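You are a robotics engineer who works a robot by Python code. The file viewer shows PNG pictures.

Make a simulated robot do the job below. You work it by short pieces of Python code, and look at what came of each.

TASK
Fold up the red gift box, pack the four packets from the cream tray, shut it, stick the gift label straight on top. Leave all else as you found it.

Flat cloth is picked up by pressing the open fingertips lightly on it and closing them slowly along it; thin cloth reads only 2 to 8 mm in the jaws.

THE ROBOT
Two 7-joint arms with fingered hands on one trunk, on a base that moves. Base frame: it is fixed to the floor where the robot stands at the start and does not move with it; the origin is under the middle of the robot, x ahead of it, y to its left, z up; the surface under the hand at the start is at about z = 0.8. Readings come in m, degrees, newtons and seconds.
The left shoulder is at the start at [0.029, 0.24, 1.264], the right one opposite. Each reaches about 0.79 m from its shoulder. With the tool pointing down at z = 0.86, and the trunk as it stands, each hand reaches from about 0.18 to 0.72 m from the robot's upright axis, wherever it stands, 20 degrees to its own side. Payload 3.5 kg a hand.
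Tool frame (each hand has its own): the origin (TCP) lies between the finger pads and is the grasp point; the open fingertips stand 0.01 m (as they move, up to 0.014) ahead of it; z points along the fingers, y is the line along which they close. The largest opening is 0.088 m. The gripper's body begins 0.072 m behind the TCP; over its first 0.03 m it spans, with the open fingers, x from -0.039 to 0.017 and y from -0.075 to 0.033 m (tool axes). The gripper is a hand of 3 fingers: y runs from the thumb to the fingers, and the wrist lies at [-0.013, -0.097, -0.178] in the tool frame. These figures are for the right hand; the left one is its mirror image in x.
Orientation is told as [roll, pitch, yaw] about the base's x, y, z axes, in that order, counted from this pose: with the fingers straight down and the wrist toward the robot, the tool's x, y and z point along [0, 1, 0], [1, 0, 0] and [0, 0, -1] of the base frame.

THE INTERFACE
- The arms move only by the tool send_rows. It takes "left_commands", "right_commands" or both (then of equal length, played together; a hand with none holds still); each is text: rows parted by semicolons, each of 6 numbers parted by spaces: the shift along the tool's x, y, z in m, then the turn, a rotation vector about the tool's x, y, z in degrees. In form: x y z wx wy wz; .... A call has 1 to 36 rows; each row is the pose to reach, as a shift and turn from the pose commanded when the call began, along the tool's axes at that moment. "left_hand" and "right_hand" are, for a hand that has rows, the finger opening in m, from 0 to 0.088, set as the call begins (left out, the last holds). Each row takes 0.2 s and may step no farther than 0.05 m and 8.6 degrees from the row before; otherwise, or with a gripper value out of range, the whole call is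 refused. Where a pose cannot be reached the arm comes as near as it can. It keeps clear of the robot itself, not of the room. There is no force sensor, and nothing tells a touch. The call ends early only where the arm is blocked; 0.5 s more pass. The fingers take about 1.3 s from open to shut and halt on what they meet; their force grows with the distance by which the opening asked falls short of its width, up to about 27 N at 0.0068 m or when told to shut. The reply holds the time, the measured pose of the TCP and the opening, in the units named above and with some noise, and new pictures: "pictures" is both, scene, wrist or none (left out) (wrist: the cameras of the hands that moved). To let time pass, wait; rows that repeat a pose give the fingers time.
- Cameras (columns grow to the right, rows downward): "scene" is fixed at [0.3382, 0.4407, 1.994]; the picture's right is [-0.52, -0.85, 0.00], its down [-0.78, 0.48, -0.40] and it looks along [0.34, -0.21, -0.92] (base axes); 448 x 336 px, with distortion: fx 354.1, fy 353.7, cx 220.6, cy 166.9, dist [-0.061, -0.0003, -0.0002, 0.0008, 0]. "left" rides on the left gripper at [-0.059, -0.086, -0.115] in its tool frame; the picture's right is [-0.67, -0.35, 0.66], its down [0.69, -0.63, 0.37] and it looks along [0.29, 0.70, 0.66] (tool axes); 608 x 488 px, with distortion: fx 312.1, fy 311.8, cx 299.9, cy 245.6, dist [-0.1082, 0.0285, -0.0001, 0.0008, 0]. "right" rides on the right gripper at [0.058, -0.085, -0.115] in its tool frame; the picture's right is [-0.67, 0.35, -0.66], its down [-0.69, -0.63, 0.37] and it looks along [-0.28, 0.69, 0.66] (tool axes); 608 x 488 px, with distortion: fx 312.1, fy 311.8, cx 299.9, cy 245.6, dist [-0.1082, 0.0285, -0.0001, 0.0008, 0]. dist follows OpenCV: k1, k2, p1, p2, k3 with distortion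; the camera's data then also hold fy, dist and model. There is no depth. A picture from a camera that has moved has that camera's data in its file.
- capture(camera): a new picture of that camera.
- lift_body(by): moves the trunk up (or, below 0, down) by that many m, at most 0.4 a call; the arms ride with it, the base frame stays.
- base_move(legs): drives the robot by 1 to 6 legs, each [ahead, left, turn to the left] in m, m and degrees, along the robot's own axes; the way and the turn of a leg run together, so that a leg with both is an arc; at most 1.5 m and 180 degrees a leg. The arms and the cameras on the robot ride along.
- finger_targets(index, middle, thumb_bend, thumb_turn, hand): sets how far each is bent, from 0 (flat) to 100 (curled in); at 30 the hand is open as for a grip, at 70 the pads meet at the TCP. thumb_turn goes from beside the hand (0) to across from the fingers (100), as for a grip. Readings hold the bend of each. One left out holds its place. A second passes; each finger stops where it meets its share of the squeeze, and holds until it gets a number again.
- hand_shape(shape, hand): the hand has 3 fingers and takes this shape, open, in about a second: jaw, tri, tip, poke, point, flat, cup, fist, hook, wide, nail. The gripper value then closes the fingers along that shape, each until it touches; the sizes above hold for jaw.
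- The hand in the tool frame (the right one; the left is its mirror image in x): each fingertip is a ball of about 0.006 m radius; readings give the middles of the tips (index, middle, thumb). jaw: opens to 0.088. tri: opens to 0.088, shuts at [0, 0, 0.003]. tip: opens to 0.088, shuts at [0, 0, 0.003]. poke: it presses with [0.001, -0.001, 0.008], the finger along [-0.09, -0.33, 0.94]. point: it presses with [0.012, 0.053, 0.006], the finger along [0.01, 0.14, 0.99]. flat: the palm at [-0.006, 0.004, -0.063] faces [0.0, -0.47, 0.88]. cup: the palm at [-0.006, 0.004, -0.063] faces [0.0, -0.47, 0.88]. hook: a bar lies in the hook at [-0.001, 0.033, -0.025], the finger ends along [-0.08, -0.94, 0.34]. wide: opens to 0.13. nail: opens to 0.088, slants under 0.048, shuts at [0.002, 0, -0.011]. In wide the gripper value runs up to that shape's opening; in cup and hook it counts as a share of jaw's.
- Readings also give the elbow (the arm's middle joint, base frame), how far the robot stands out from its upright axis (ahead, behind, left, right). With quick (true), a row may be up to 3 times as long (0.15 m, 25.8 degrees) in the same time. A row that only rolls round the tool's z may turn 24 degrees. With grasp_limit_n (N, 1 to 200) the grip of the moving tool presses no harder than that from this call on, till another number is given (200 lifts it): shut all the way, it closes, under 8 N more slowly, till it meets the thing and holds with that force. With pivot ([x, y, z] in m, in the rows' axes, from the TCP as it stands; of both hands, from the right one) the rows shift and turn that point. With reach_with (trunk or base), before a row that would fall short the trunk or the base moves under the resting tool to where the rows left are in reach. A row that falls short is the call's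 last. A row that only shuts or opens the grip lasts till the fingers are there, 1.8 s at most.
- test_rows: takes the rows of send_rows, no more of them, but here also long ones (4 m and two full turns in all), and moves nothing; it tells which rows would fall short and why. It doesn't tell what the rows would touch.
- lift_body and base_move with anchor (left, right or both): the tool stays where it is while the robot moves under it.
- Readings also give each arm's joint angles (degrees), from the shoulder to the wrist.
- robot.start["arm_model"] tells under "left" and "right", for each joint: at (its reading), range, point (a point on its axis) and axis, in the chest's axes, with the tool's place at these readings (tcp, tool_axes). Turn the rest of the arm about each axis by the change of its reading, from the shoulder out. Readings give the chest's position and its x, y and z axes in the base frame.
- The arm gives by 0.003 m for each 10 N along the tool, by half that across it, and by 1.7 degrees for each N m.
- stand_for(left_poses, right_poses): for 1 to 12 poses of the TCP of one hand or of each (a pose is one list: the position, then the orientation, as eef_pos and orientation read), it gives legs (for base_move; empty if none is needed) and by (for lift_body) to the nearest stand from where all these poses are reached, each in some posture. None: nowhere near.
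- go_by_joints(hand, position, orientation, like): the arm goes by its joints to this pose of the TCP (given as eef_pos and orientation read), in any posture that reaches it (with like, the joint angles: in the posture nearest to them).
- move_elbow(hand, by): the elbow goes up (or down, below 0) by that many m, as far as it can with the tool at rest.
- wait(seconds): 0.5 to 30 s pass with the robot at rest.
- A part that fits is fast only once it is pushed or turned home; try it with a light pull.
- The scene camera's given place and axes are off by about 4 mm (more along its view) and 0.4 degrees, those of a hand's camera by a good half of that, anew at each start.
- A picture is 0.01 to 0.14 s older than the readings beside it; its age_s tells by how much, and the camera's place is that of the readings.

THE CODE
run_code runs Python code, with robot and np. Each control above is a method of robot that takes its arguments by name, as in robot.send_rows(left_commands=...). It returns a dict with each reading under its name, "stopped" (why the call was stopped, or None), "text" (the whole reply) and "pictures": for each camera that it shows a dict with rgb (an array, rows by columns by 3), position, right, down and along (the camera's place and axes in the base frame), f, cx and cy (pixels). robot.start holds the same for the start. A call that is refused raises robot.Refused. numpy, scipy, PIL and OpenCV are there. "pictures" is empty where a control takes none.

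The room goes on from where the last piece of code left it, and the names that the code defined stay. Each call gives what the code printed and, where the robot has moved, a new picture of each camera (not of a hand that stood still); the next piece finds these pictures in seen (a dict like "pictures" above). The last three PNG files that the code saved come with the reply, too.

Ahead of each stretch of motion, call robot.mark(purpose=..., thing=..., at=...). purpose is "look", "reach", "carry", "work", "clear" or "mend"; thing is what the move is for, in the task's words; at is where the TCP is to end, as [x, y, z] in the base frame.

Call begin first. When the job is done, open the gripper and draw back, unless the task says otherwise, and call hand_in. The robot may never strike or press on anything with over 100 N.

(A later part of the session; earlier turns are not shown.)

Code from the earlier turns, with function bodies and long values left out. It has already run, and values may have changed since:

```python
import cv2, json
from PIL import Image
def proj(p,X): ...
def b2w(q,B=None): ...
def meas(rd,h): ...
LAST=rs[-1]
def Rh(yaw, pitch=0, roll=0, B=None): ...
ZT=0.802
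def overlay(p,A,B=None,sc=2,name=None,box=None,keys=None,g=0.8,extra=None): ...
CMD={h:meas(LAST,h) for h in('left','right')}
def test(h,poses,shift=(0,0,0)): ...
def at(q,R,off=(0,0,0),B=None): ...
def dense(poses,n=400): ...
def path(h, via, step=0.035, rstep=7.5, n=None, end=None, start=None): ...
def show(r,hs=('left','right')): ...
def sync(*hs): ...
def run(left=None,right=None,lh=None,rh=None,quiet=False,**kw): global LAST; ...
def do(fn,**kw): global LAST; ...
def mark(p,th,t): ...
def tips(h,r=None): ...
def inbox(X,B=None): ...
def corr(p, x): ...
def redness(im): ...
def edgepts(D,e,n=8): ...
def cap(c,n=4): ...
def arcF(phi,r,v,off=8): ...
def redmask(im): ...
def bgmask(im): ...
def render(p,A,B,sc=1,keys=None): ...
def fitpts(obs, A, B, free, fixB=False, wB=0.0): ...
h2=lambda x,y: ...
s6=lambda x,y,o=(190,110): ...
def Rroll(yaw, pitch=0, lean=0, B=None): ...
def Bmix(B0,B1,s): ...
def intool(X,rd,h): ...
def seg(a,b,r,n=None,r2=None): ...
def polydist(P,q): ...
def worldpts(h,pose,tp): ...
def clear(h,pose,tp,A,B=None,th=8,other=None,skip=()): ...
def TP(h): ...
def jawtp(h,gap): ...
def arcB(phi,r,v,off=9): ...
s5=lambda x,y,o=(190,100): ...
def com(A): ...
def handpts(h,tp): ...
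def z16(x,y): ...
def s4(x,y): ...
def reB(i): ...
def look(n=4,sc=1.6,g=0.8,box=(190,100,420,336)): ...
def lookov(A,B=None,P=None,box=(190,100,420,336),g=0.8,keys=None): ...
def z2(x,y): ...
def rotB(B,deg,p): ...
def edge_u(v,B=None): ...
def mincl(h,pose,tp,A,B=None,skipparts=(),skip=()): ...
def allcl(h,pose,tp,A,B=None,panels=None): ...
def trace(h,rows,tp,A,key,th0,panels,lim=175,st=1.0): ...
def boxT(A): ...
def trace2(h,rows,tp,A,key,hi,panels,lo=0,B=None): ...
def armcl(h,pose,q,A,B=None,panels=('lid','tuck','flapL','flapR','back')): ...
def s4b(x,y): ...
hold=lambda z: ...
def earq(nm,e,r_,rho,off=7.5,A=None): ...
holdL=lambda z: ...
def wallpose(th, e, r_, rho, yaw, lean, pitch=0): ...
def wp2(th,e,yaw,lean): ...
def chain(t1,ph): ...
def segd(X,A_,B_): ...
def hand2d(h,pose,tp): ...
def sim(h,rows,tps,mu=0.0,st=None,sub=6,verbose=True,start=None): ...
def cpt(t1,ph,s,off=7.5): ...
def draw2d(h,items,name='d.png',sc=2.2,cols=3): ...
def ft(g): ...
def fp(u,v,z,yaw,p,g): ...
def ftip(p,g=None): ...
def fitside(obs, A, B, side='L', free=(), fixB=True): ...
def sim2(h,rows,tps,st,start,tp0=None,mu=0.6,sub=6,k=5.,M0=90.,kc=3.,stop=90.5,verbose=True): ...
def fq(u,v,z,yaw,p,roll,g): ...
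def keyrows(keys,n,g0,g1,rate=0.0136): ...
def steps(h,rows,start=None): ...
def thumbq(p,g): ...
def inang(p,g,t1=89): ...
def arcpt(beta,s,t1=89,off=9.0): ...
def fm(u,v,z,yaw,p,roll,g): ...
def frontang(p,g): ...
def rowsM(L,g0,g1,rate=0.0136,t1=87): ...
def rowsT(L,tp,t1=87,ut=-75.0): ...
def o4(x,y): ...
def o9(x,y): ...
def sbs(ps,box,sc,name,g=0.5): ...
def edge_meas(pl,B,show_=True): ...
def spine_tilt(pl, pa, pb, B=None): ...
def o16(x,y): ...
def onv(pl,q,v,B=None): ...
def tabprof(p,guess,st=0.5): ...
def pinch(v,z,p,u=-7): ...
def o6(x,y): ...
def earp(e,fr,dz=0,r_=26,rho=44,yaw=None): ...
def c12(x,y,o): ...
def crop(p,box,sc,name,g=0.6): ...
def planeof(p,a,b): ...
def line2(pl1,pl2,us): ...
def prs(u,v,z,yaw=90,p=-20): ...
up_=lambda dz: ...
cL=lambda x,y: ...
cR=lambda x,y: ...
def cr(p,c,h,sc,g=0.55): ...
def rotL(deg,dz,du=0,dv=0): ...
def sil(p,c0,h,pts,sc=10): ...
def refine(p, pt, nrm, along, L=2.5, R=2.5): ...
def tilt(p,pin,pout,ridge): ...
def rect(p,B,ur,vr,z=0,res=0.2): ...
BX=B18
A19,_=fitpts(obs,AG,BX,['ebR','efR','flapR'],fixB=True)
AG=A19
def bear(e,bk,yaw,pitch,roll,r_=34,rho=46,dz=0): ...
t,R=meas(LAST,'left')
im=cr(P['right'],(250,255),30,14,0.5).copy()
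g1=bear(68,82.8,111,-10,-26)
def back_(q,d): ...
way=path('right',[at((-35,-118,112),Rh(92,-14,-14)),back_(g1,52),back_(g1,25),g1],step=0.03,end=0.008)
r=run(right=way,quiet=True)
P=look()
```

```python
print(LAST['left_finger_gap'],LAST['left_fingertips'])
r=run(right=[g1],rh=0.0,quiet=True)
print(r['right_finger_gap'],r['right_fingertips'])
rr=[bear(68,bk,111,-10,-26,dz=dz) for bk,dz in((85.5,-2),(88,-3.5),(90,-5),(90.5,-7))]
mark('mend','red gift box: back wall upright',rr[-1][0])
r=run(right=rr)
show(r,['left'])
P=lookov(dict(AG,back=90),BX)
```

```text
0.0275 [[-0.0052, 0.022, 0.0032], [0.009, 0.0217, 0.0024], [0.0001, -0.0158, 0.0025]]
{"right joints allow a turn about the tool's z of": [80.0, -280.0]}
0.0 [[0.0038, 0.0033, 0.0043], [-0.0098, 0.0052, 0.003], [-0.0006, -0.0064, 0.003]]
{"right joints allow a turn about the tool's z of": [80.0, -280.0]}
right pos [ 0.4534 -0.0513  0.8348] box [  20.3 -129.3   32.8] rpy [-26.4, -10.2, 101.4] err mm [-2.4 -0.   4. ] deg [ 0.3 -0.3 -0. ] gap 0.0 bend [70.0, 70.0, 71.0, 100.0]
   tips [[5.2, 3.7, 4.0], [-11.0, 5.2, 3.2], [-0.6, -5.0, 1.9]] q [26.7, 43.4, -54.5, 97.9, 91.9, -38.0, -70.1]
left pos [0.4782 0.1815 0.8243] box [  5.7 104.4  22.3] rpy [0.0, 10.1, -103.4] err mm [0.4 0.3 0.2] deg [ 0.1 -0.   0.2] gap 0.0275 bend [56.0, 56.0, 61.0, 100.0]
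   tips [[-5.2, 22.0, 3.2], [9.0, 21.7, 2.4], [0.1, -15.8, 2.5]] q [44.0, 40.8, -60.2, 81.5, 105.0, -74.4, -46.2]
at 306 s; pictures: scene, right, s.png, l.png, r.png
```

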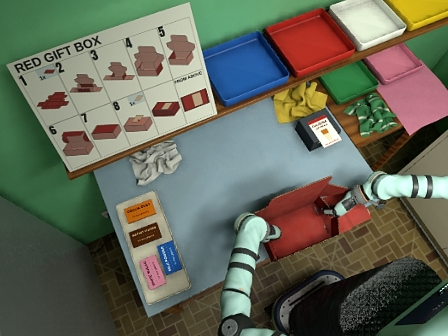

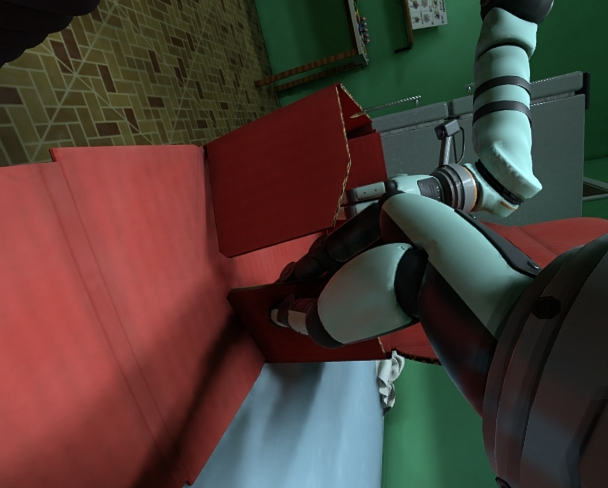

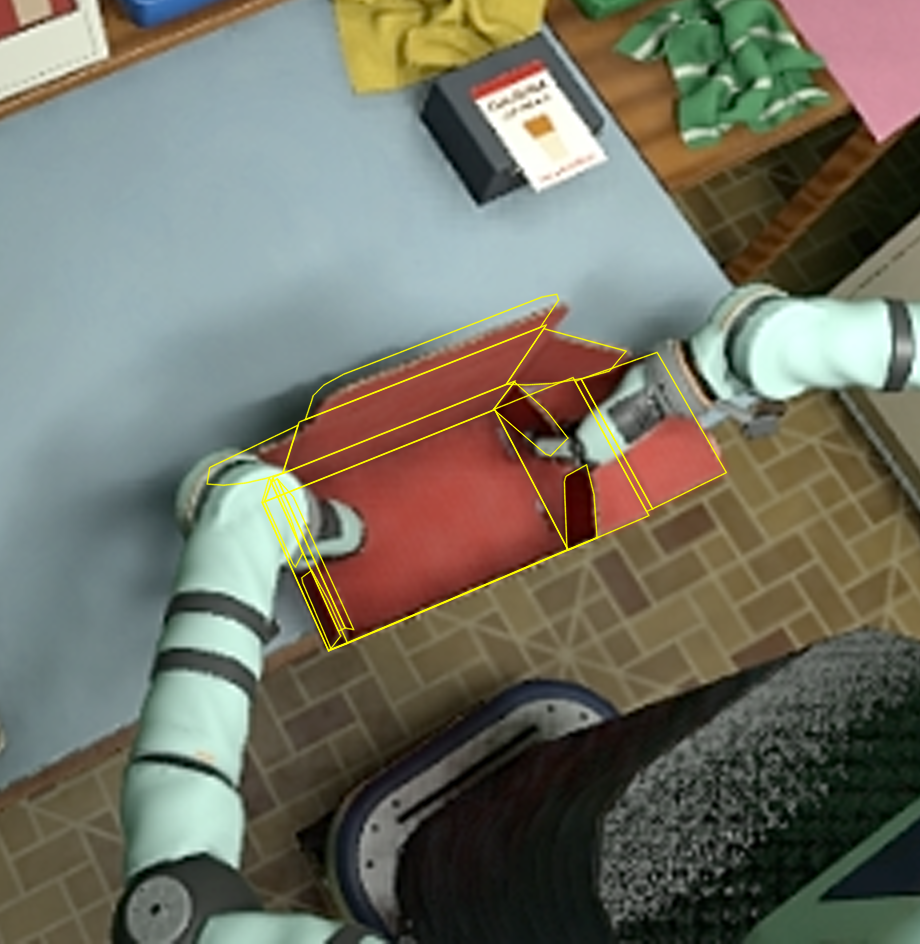

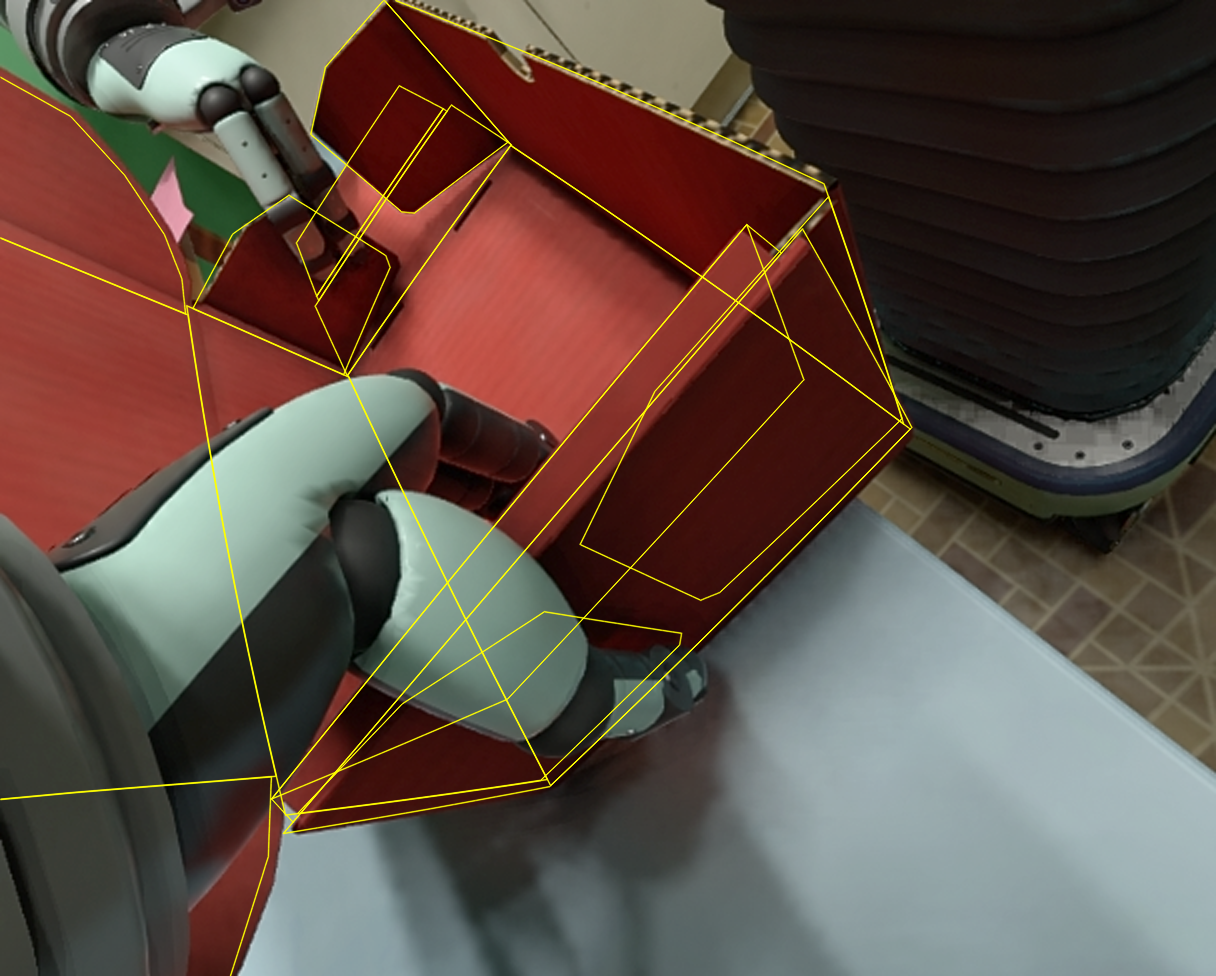

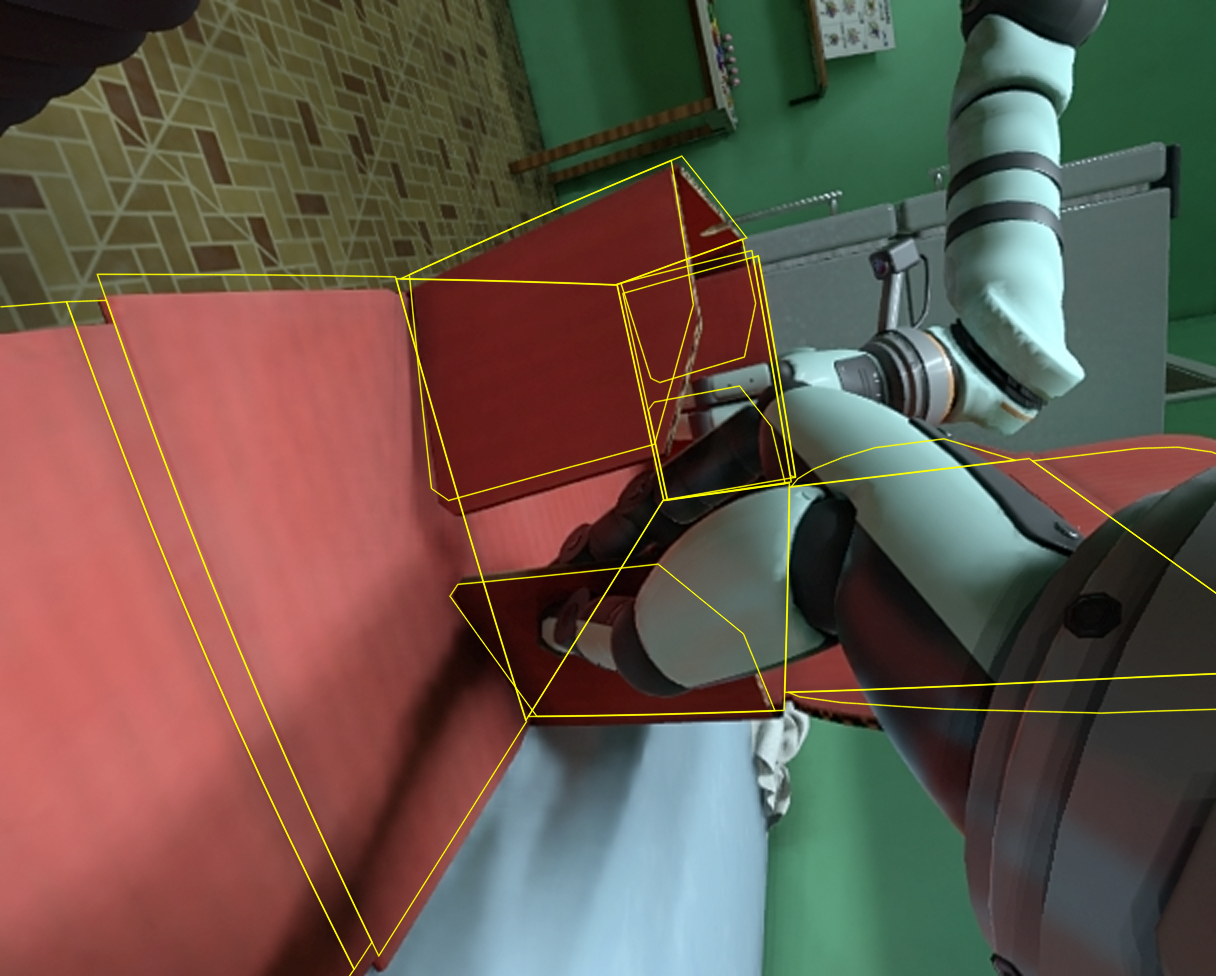

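```python
AG=dict(AG,back=91.5)
g2=at((3,116,30),Rh(-90,12))
print(clear('left',g2,jawtp('left',0.02),AG,th=20,skip=('inL','outL','spL','efL','ebL','base')))
l=path('left',[g2],step=0.005,n=3)
t,R=CMD['right'];rr=[(t+np.array([0.0005,0,-0.003]),R)]
mark('work','red gift box: left inner wall',g2[0])
r=run(left=l,right=rr,quiet=True)
print(r['left_finger_gap'],r['left_fingertips'],inbox(tips('left')))
r=run(left=[g2]*2,lh=0.0)
show(r,['right']);print(inbox(tips('left')))
P=dict((c_,cap(c_,6)) for c_ in('scene','left','right'))
crop(P['left'],(150,0,500,330),3,'a.png',0.7)
```

```text
[(7, 'wrist', 'flapL', (237, 145, 13)), (20, 'index', 'table'), (20, 'middle', 'table')]
{"left joints allow a turn about the tool's z of": [200.0, -160.0], "right joints allow a turn about the tool's z of": [80.0, -280.0]}
0.0328 [[-0.0052, 0.022, 0.0032], [0.0091, 0.0234, 0.0034], [0.0004, -0.0229, 0.0036]] [[ -1.2  94.1  21.6]
 [ 13.1  92.7  21.1]
 [  4.6 138.1  30.7]]
{"left joints allow a turn about the tool's z of": [200.0, -160.0]}
left pos [0.4794 0.1949 0.8322] box [  4.6 117.8  30.2] rpy [0.1, 12.1, -99.9] err mm [1.9 1.5 0.2] deg [ 0.1 -0.1 -0.3] gap 0.0144 bend [60.0, 60.0, 73.0, 100.0]
   tips [[-4.8, 17.7, 2.9], [8.7, 17.8, 2.1], [-1.5, 2.1, 0.4]] q [44.1, 43.3, -60.6, 84.7, 102.5, -73.6, -40.6]
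right pos [ 0.4545 -0.0506  0.8342] box [  21.3 -128.4   32.2] rpy [-26.4, -10.2, 101.3] err mm [-1.8  0.7  6.4] deg [ 0.3 -0.3 -0.1] gap 0.0 bend [70.0, 70.0, 71.0, 100.0]
   tips [[5.2, 3.7, 4.0], [-9.5, 4.3, 2.6], [0.3, -4.6, 1.8]] q [26.7, 43.3, -54.4, 97.4, 92.7, -38.0, -71.0]
[[ -0.3 101.1  23.6]
 [ 13.2 100.8  24.4]
 [  3.1 115.8  29.4]]
at 309 s; pictures: scene, left, a.png
```

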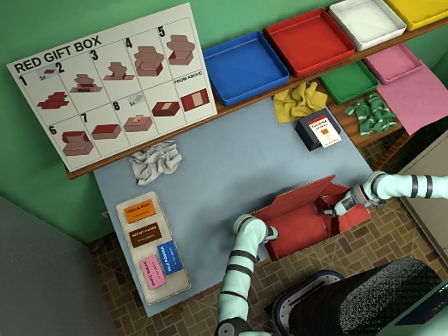

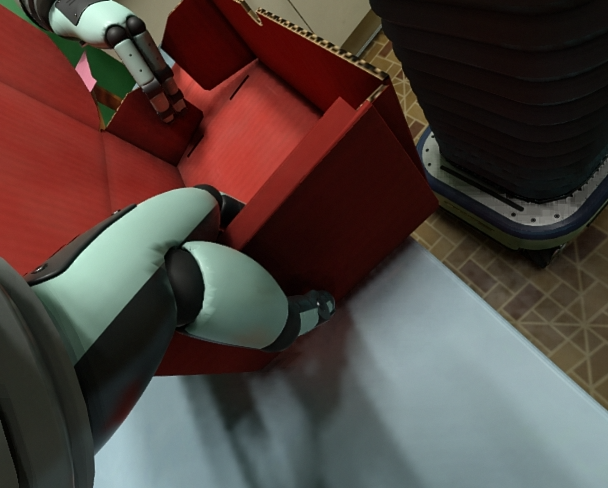

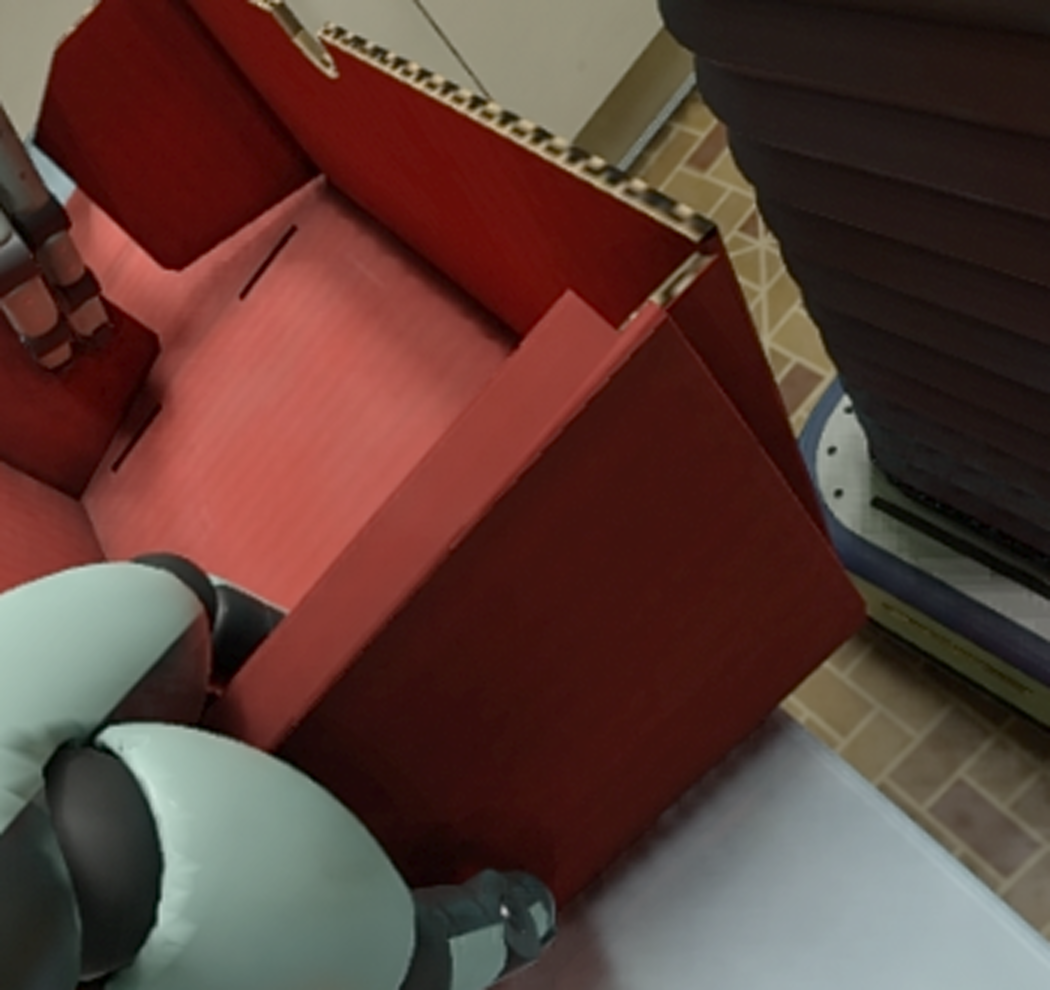

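```python
g1=CMD['right']
hov=at((-72,-50,122),Rh(84,-18))
a=[(g1[0]+np.array([0,0,0.006]),g1[1])]
a+=path('right',[back_(g1,30),back_(g1,62),at((-36,-118,114),Rh(94,-14,-12)),hov],start=a[-1],step=0.035)
for q in a: print(inbox(q[0]),clear('right',q,jawtp('right',0.024),AG,th=5))
tL,RL=CMD['left'];l=[(tL-np.array([0,0,d/1000]),RL) for d in(2,4,6,8,9.5)]
mark('mend','red gift box: front wall upright',hov[0])
r=run(right=a,left=l,rh=0.024)
print(inbox(tips('left')))
P=dict((c_,cap(c_,8)) for c_ in('scene','left','right'))
crop(P['left'],(150,0,500,330),3,'a.png',0.7)
q=np.array(proj(P['right'],b2w([0.0,0.107,ZT+0.02]))).round().astype(int)
Image.fromarray(cr(P['right'],tuple(q),70,7,0.45)).save('b.png')
```

```text
[  23.2 -128.8   31.8] []
[   9.5 -140.9   60.1] []
[  -5.  -147.2   89.1] []
[ -18.1 -138.7  103.1] []
[ -28.2 -127.5  110.3] []
[ -42.1 -109.8  116.2] []
[-58.1 -80.7 120.6] []
[-72. -50. 122.] []
{"left joints allow a turn about the tool's z of": [170.0, -130.0], "right joints allow a turn about the tool's z of": [70.0, -330.0]}
left pos [0.4795 0.1927 0.8215] box [  5.1 115.6  19.5] rpy [0.1, 12.0, -100.0] err mm [ 2.  -0.7 -1. ] deg [-0.  -0.1 -0.4] gap 0.0142 bend [61.0, 59.0, 72.0, 100.0]
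   tips [[-5.1, 16.7, 1.8], [10.2, 18.4, 1.9], [0.0, 1.2, -0.2]] q [43.5, 42.4, -60.7, 83.3, 101.8, -72.8, -41.9]
right pos [0.3757 0.0412 0.9238] box [-71.8 -51.2 121.8] rpy [-0.2, -17.8, 74.6] err mm [-0.  -1.2 -0.2] deg [-0.2 -0.1  0.2] gap 0.0229 bend [58.0, 59.0, 60.0, 100.0]
   tips [[6.6, 18.1, 4.7], [-8.7, 18.4, 3.4], [0.6, -18.0, 2.3]] q [23.2, 34.9, -50.5, 120.2, 63.2, -55.4, 2.8]
[[ -0.1  99.7  14.3]
 [ 15.2  97.9  13.8]
 [  5.1 114.4  19.4]]
at 312 s; pictures: scene, right, left, a.png, b.png
```

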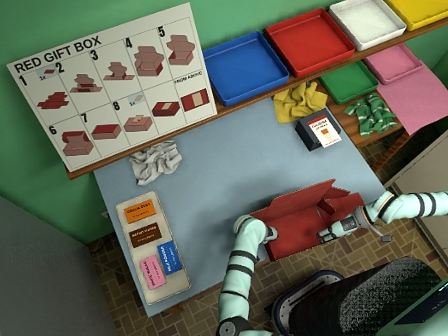

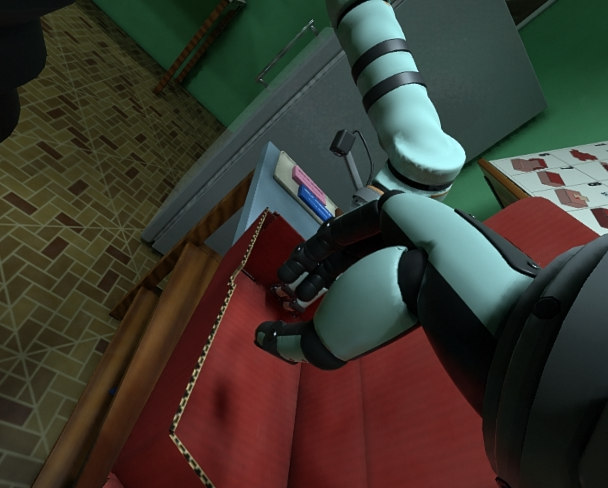

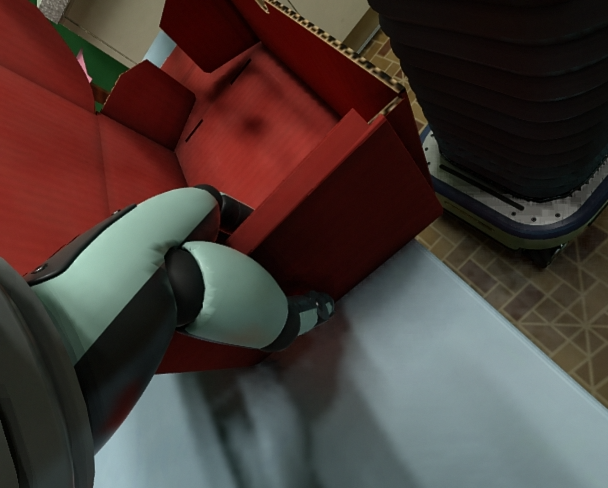

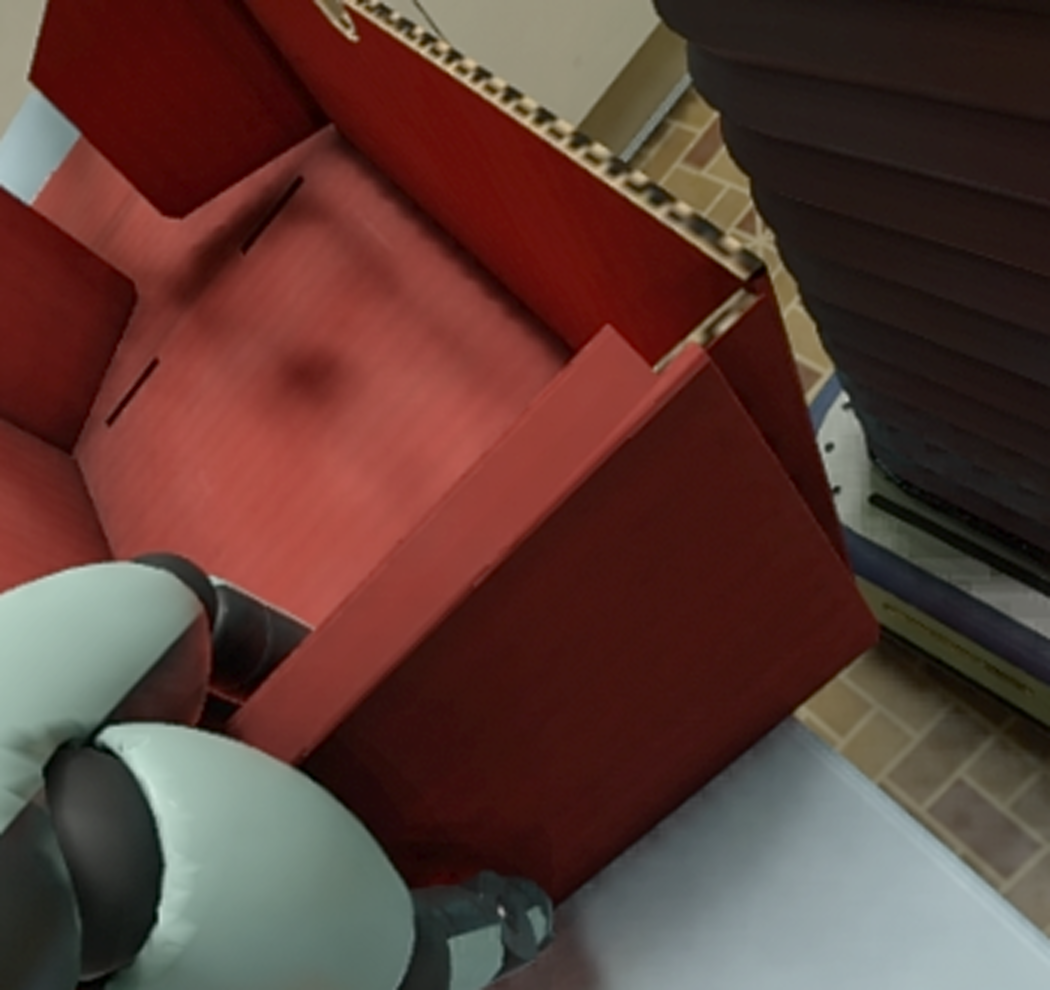

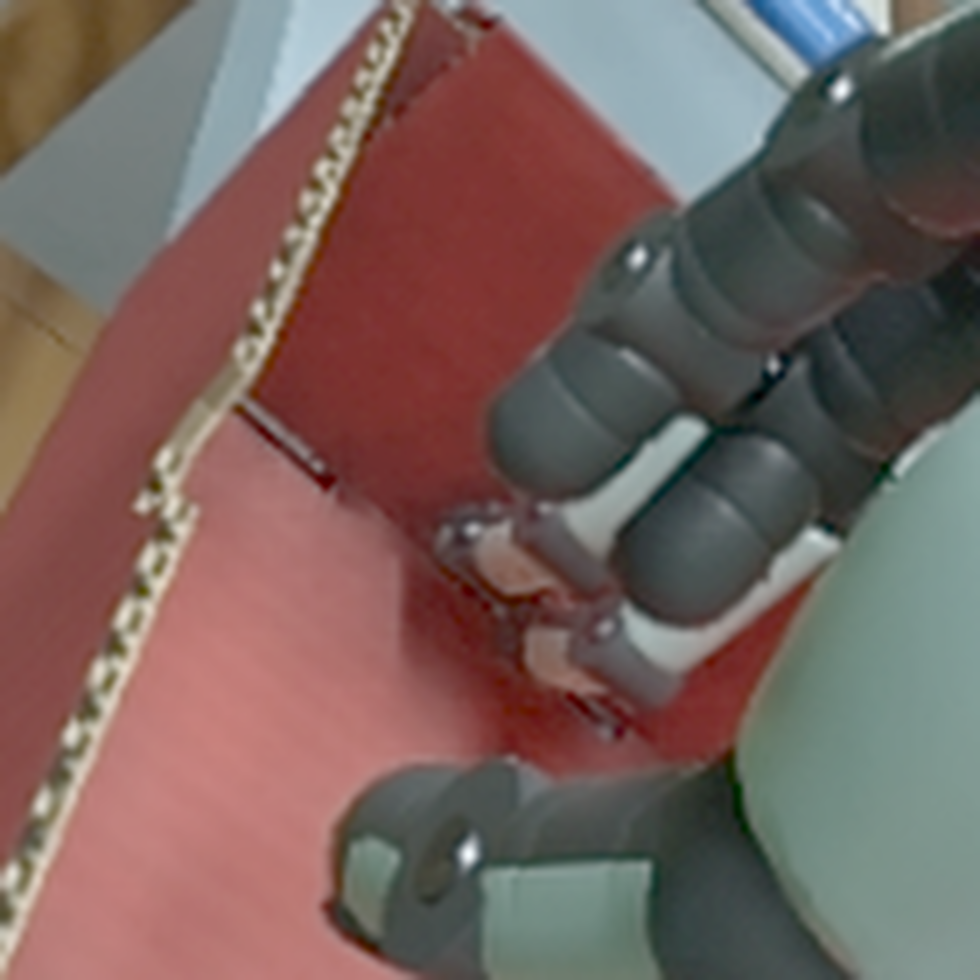

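```python
P=lookov(dict(AG,outL=90,spL=63,inL=117,back=90,front=83.5),BX,P=P)
```

```text
at 312 s; pictures: s.png, l.png, r.png
```

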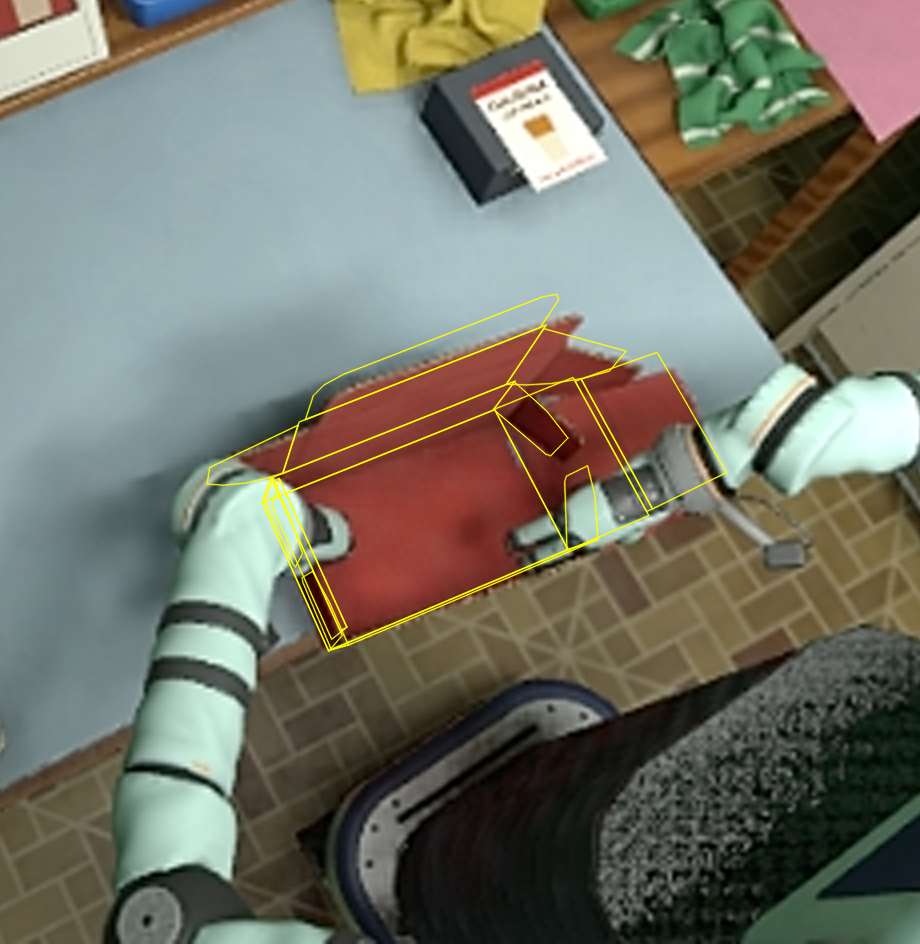

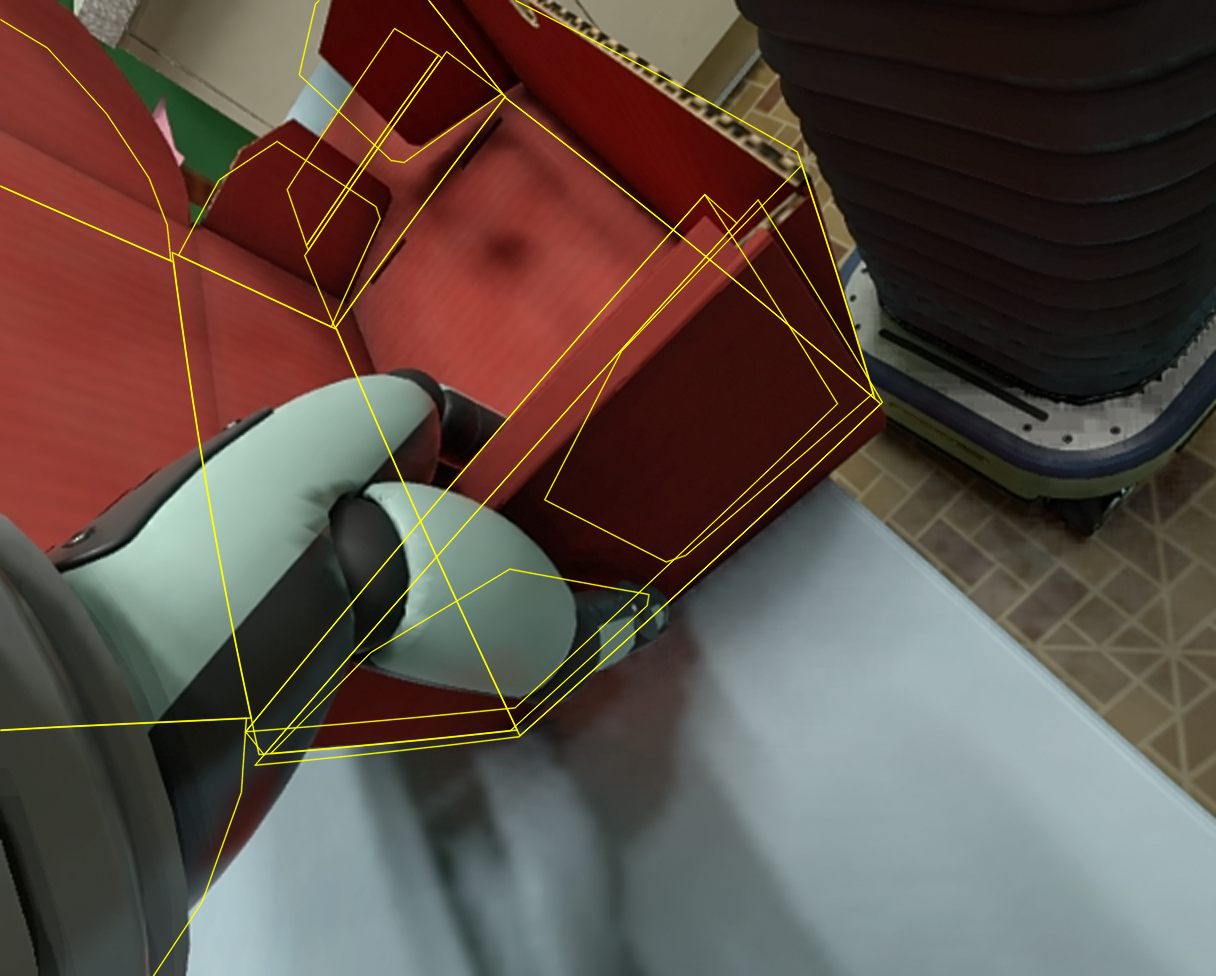

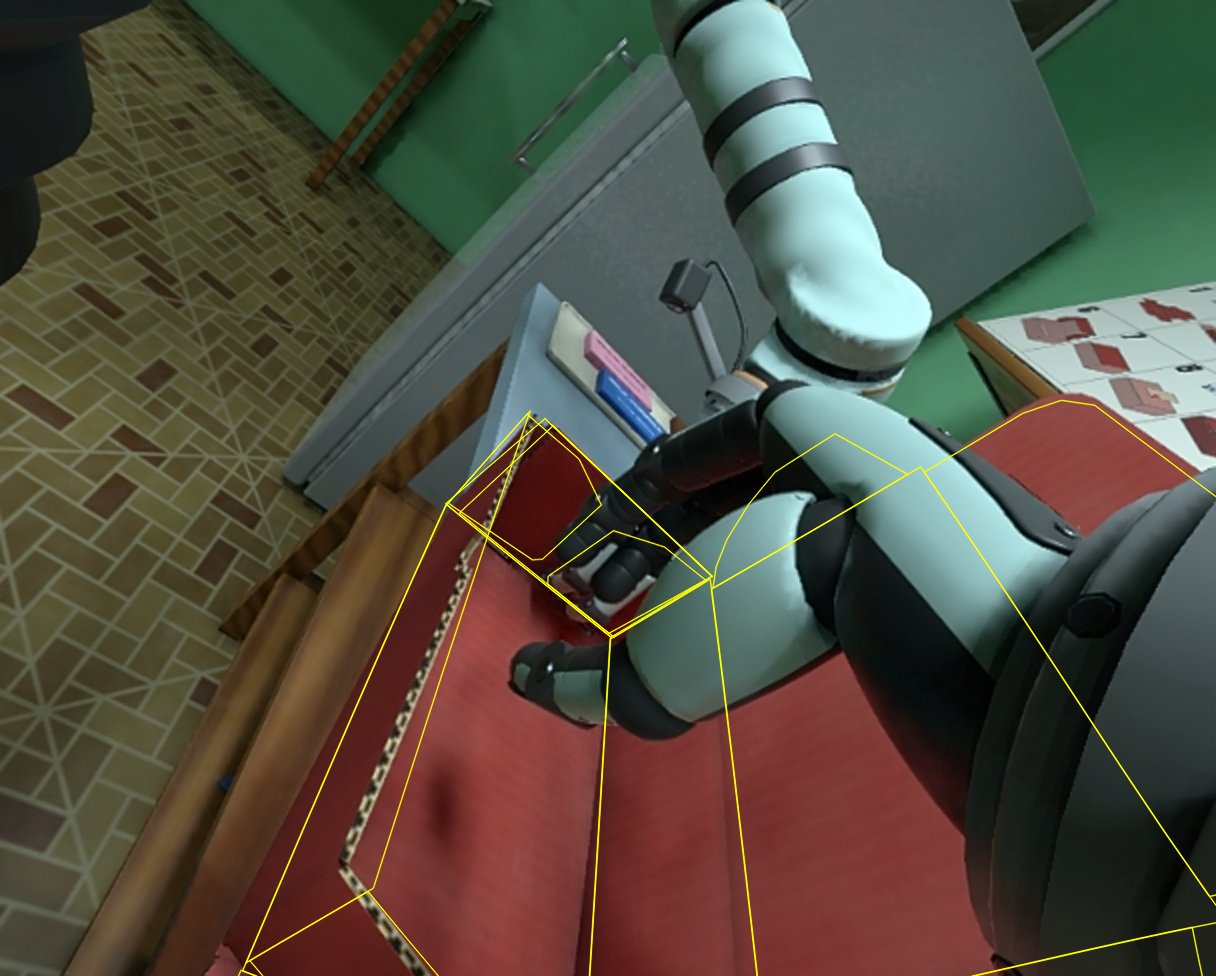

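```python
A=dict(AG,outL=90,spL=63,inL=117,back=91,front=83.5)
c3=lambda x,y:((x+0.5)/3-0.5+150,(y+0.5)/3-0.5)
obs=[(P['right'],z2(343,866),'front',(-146,-110.5)),(P['right'],z2(532,417),'front',(-146,110.5)),
(P['right'],z2(582,900),'base',((67.5,-110),(67.5,110))),(P['left'],c3(75,455),'base',(66.5,-110.5)),(P['left'],c3(332,125),'base',(-66.5,-110.5)),(P['left'],c3(762,268),'front',(-146,110.5)),
(P['left'],c3(301,177),'base',(-49,-107)),(P['left'],c3(243,252),'base',(-21.5,-107)),(P['left'],c3(158,359),'base',(21.5,-107)),(P['left'],c3(108,424),'base',(49,-107)),
(P['scene'],s4(672,367),'inR',(60.5,-275)),(P['left'],c3(878,637),'base',(-68,113.5),-1.5),(P['left'],c3(700,345),'outL',(-68,191)),(P['left'],z2(197,228),'back',(146,-110.5)),(P['right'],z2(728,900),'back',((146,-110),(146,110)))]
A20,B20=fitpts(obs,A,BX,['front','back','roll','dz'])
print([round(edge_u(v,B20),1) for v in(-275,-245,-112,0,112)])
overlay(P['left'],A20,B20,2,'l.png',g=0.7)
print(inbox(tips('left'),B20))
```

```text
c [0.4501 0.0779] yaw -12.67 {'front': 84.9, 'back': 91.6, 'roll': -0.4, 'dz': -2.4} res [0.9 0.6 1.2 1.7 0.9 2.  0.5 0.5 0.7 0.9 1.3 1.7 0.3 3.1 0. ]
[np.float64(2.3), np.float64(-1.6), np.float64(-18.7), np.float64(-33.2), np.float64(-47.7)]
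[[ -0.9 102.3  14.3]
 [ 14.5 101.4  13.8]
 [  3.5 117.3  19.4]]
at 312 s; pictures: l.png
```

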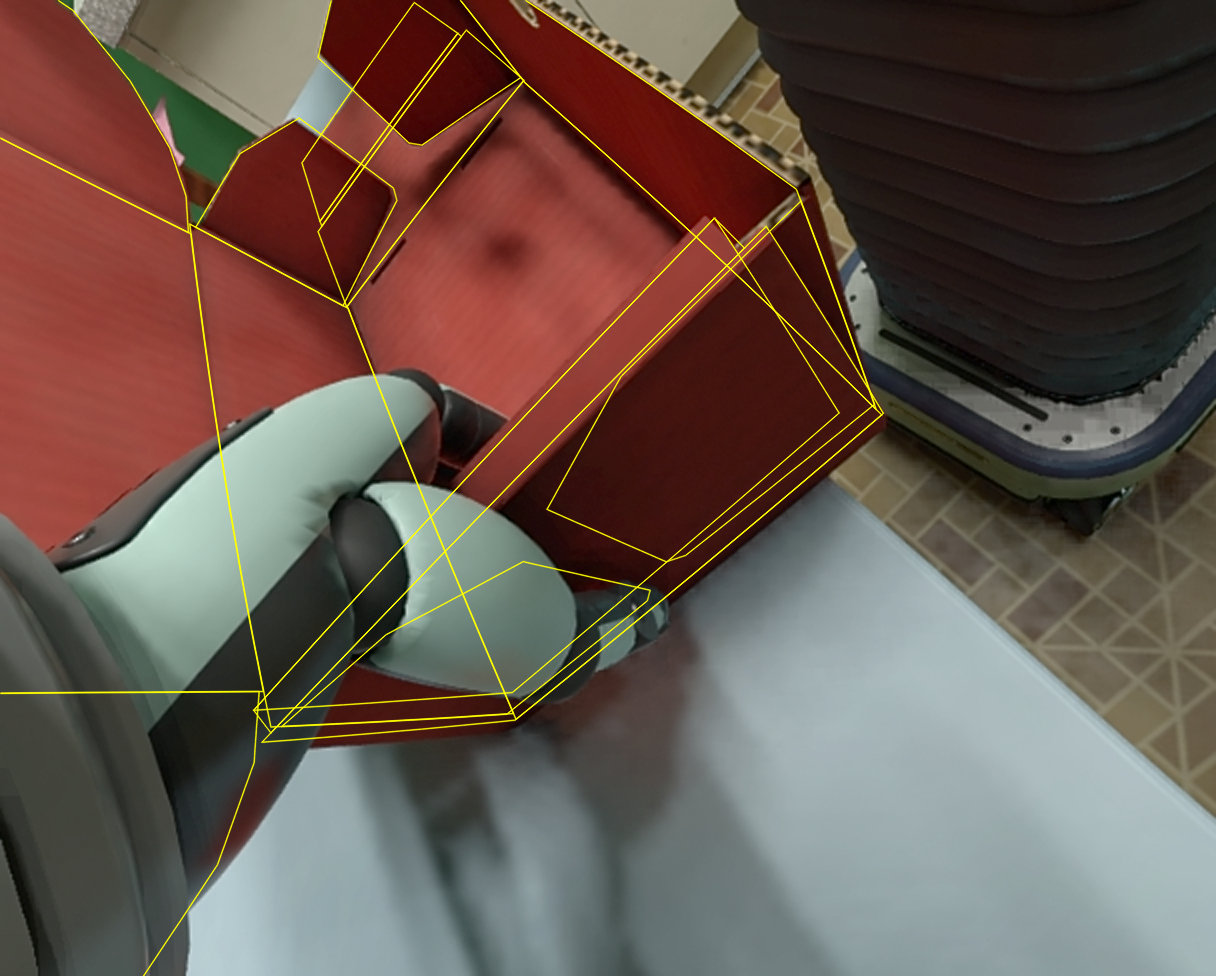

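```python
BX=B20;AG=dict(A20,roll=0,dz=-1.5)
mR=np.array([-0.0087,0.0184,0.0034])
def fpush(u,v=96,z=66): return at((u,v,z),Rh(88,-18,-10),mR)
a=path('right',[fpush(-90,45,112),fpush(-97,92,80),fpush(-88)],step=0.035,end=0.008)
b=[fpush(u) for u in(-82,-78,-74.5,-72)]
WL=worldpts('left',meas(LAST,'left'),np.array(LAST['left_fingertips'])*1000)
for q in a+b: print(inbox(q[0]),clear('right',q,jawtp('right',0.024),AG,th=6,other=WL))
print(test('right',a+b))
```

```text
[-80.5 -24.2 119.9] []
[-92.9   3.8 114.4] []
[-101.    32.7  106.3] []
[-105.6   57.8   93.6] []
[-107.1   72.2   80.4] []
[-103.1   76.5   68.9] []
[-97.8  78.3  62.1] [(5, 'middle', 'front', (-146, 99, -14))]
[-91.8  78.3  62.1] [(-1, 'middle', 'front', (-146, 99, -8))]
[-87.8  78.3  62.1] [(-5, 'middle', 'front', (-145, 99, -4)), (5, 'middle', 'efL', (-150, 106, 9))]
[-84.3  78.3  62.1] [(-8, 'middle', 'front', (-145, 99, -1)), (3, 'thumb', 'front', (-137, 51, -14)), (4, 'middle', 'efL', (-150, 109, 9)), (5, 'middle', 'inL', (-76, 198, -6)), (5, 'middle', 'spL', (-77, 204, -2)), (6, 'index', 'front', (-135, 97, -15))]
[-81.8  78.3  62.1] [(-5, 'middle', 'front', (-145, 99, 1)), (0, 'thumb', 'front', (-136, 51, -11)), (2, 'middle', 'inL', (-73, 198, -6)), (3, 'index', 'front', (-134, 97, -12)), (3, 'middle', 'spL', (-74, 204, -2)), (4, 'middle', 'efL', (-149, 112, 9)), (6, 'middle', 'outL', (-73, 194, 11))]
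['every row is in reach']
at 312 s; pictures: scene
```

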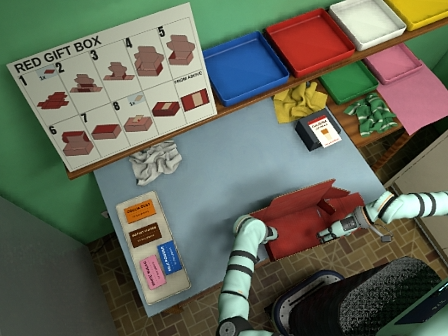

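```python
tL,RL=CMD['left'];l=[(tL-np.array([0,0,d/1000]),RL) for d in(2,4,6,7.5)]
mark('mend','red gift box: front wall upright',b[-1][0])
r=run(right=a+b,left=l)
print(inbox(tips('left')),inbox(tips('right')))
P=dict((c_,cap(c_,6)) for c_ in('scene','left','right'))
crop(P['left'],(150,0,500,330),3,'a.png',0.7)
```

```text
{"left joints allow a turn about the tool's z of": [180.0, -80.0], "right joints allow a turn about the tool's z of": [30.0, -180.0]}
left pos [0.4797 0.1921 0.8216] box [  3.8 117.9  19.6] rpy [0.3, 11.9, -99.7] err mm [ 2.2 -1.3  6.6] deg [-0.1 -0.3 -0.1] gap 0.0142 bend [61.0, 60.0, 72.0, 100.0]
   tips [[-5.1, 16.7, 1.8], [8.7, 18.3, 1.7], [0.0, 1.2, -0.2]] q [43.3, 41.9, -60.5, 82.4, 101.8, -72.5, -42.6]
right pos [0.3837 0.174  0.8631] box [-85.9  79.2  61.1] rpy [-10.3, -18.1, 75.9] err mm [-3.8  1.8 -1. ] deg [ 0.  -0.3  0.5] gap 0.0236 bend [58.0, 60.0, 59.0, 100.0]
   tips [[6.6, 18.1, 4.7], [-9.3, 16.6, 2.7], [-0.1, -19.0, 1.9]] q [23.8, 9.6, -59.5, 97.4, 33.5, -49.3, 4.2]
[[ -0.5 101.7  14.4]
 [ 13.4 100.8  14.2]
 [  3.9 116.7  19.5]] [[-91.1  98.4  61.2]
 [-75.9  95.1  65.3]
 [-85.9  61.7  53.4]]
at 314 s; pictures: scene, right, a.png
```

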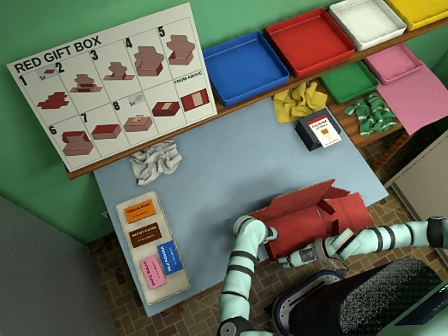

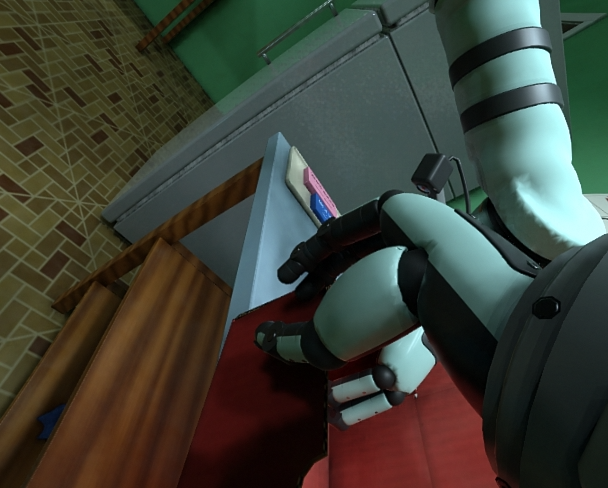

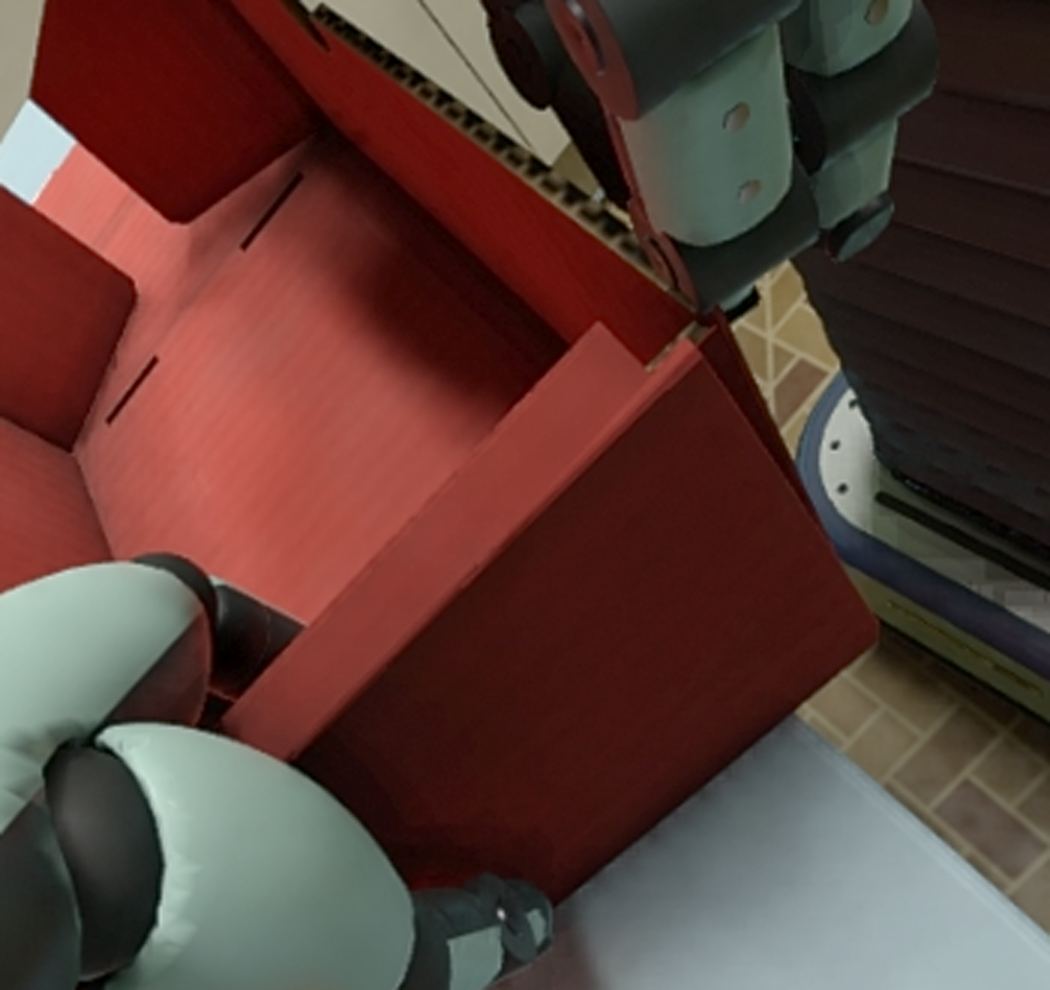

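```python
b=[fpush(u) for u in(-70.3,-68.8,-68.8)]
hv=at((-46,22,132),Rh(90,-34))
a=[fpush(-80),fpush(-86,95,76)]
a+=path('right',[fpush(-80,80,112),hv],start=a[-1],step=0.035)
for q in a: print(inbox(q[0]),clear('right',q,jawtp('right',0.024),dict(AG,front=90),th=6,other=WL))
print(test('right',b+a+[at((-40,60,62),Rh(90,-36))]))
```

```text
[-89.8  78.3  62.1] [(3, 'middle', 'front', (-135, 95, -12))]
[-95.8  77.3  72.1] []
[-92.4  67.8  98.3] []
[-82.8  51.3 118. ] []
[-69.   37.6 127.5] []
[-57.2  28.9 131. ] []
[-46.  22. 132.] []
['every row is in reach']
at 314 s; pictures: scene
```

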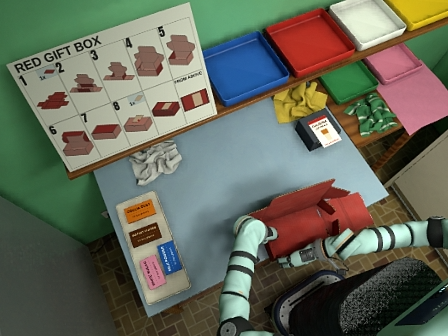

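```python
hv=at((-44,26,100),Rh(90,-34))
a=[fpush(-80),fpush(-86,95,76)]
a+=path('right',[fpush(-82,80,110),at((-62,40,112),Rh(90,-28)),hv],start=a[-1],step=0.035)
print([clear('right',q,jawtp('right',0.024),dict(AG,front=90),th=6,other=WL) for q in a])
r=run(right=b,quiet=True)
Pf=cap('left',4)
mark('reach','red gift box: top of the left side wall',hv[0])
r=run(right=a,quiet=True)
r=do('finger_targets',index=0,middle=0,thumb_bend=85,thumb_turn=100,hand='right')
show(r);print(inbox(tips('right')))
P=dict((c_,cap(c_,4)) for c_ in('scene','left','right'))
Image.fromarray(np.hstack([cr(Pf,(370,110),50,6),cr(P['left'],(370,110),50,6)])).save('a.png')
crop(P['left'],(0,0,608,488),1.6,'b.png',0.7);crop(P['right'],(0,0,608,488),1.6,'c.png',0.7)
```

```text
[[(3, 'middle', 'front', (-135, 95, -12))], [], [], [], [], []]
{"right joints allow a turn about the tool's z of": [30.0, -190.0]}
{"right joints allow a turn about the tool's z of": [50.0, 0.0]}
left pos [0.48   0.1917 0.8212] box [  4.2 117.6  19.2] rpy [0.1, 11.8, -99.8] err mm [ 2.5 -1.7  6.2] deg [-0.2 -0.1 -0.2] gap 0.0143 bend [62.0, 61.0, 72.0, 100.0]
   tips [[-5.1, 16.7, 1.8], [9.1, 17.9, 1.0], [-1.6, 1.0, 1.6]] q [43.3, 42.0, -60.6, 82.7, 101.8, -72.6, -42.5]
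right pos [0.4103 0.1134 0.9017] box [-46.7  25.9  99.7] rpy [-0.2, -33.9, 77.3] err mm [-2.6  0.5 -0.3] deg [-0.1 -0.1 -0.1] gap 0.04 bend [12.0, 11.0, 94.0, 83.0]
   tips [[8.1, 70.5, -9.9], [-9.6, 76.5, -6.6], [5.6, 15.6, -8.5]] q [31.7, 29.1, -61.9, 100.1, 76.4, -22.2, -28.2]
[[-54.8  78.9 147.2]
 [-37.   85.7 147.9]
 [-52.3  34.1 115.4]]
at 318 s; pictures: scene, right, a.png, b.png, c.png
```

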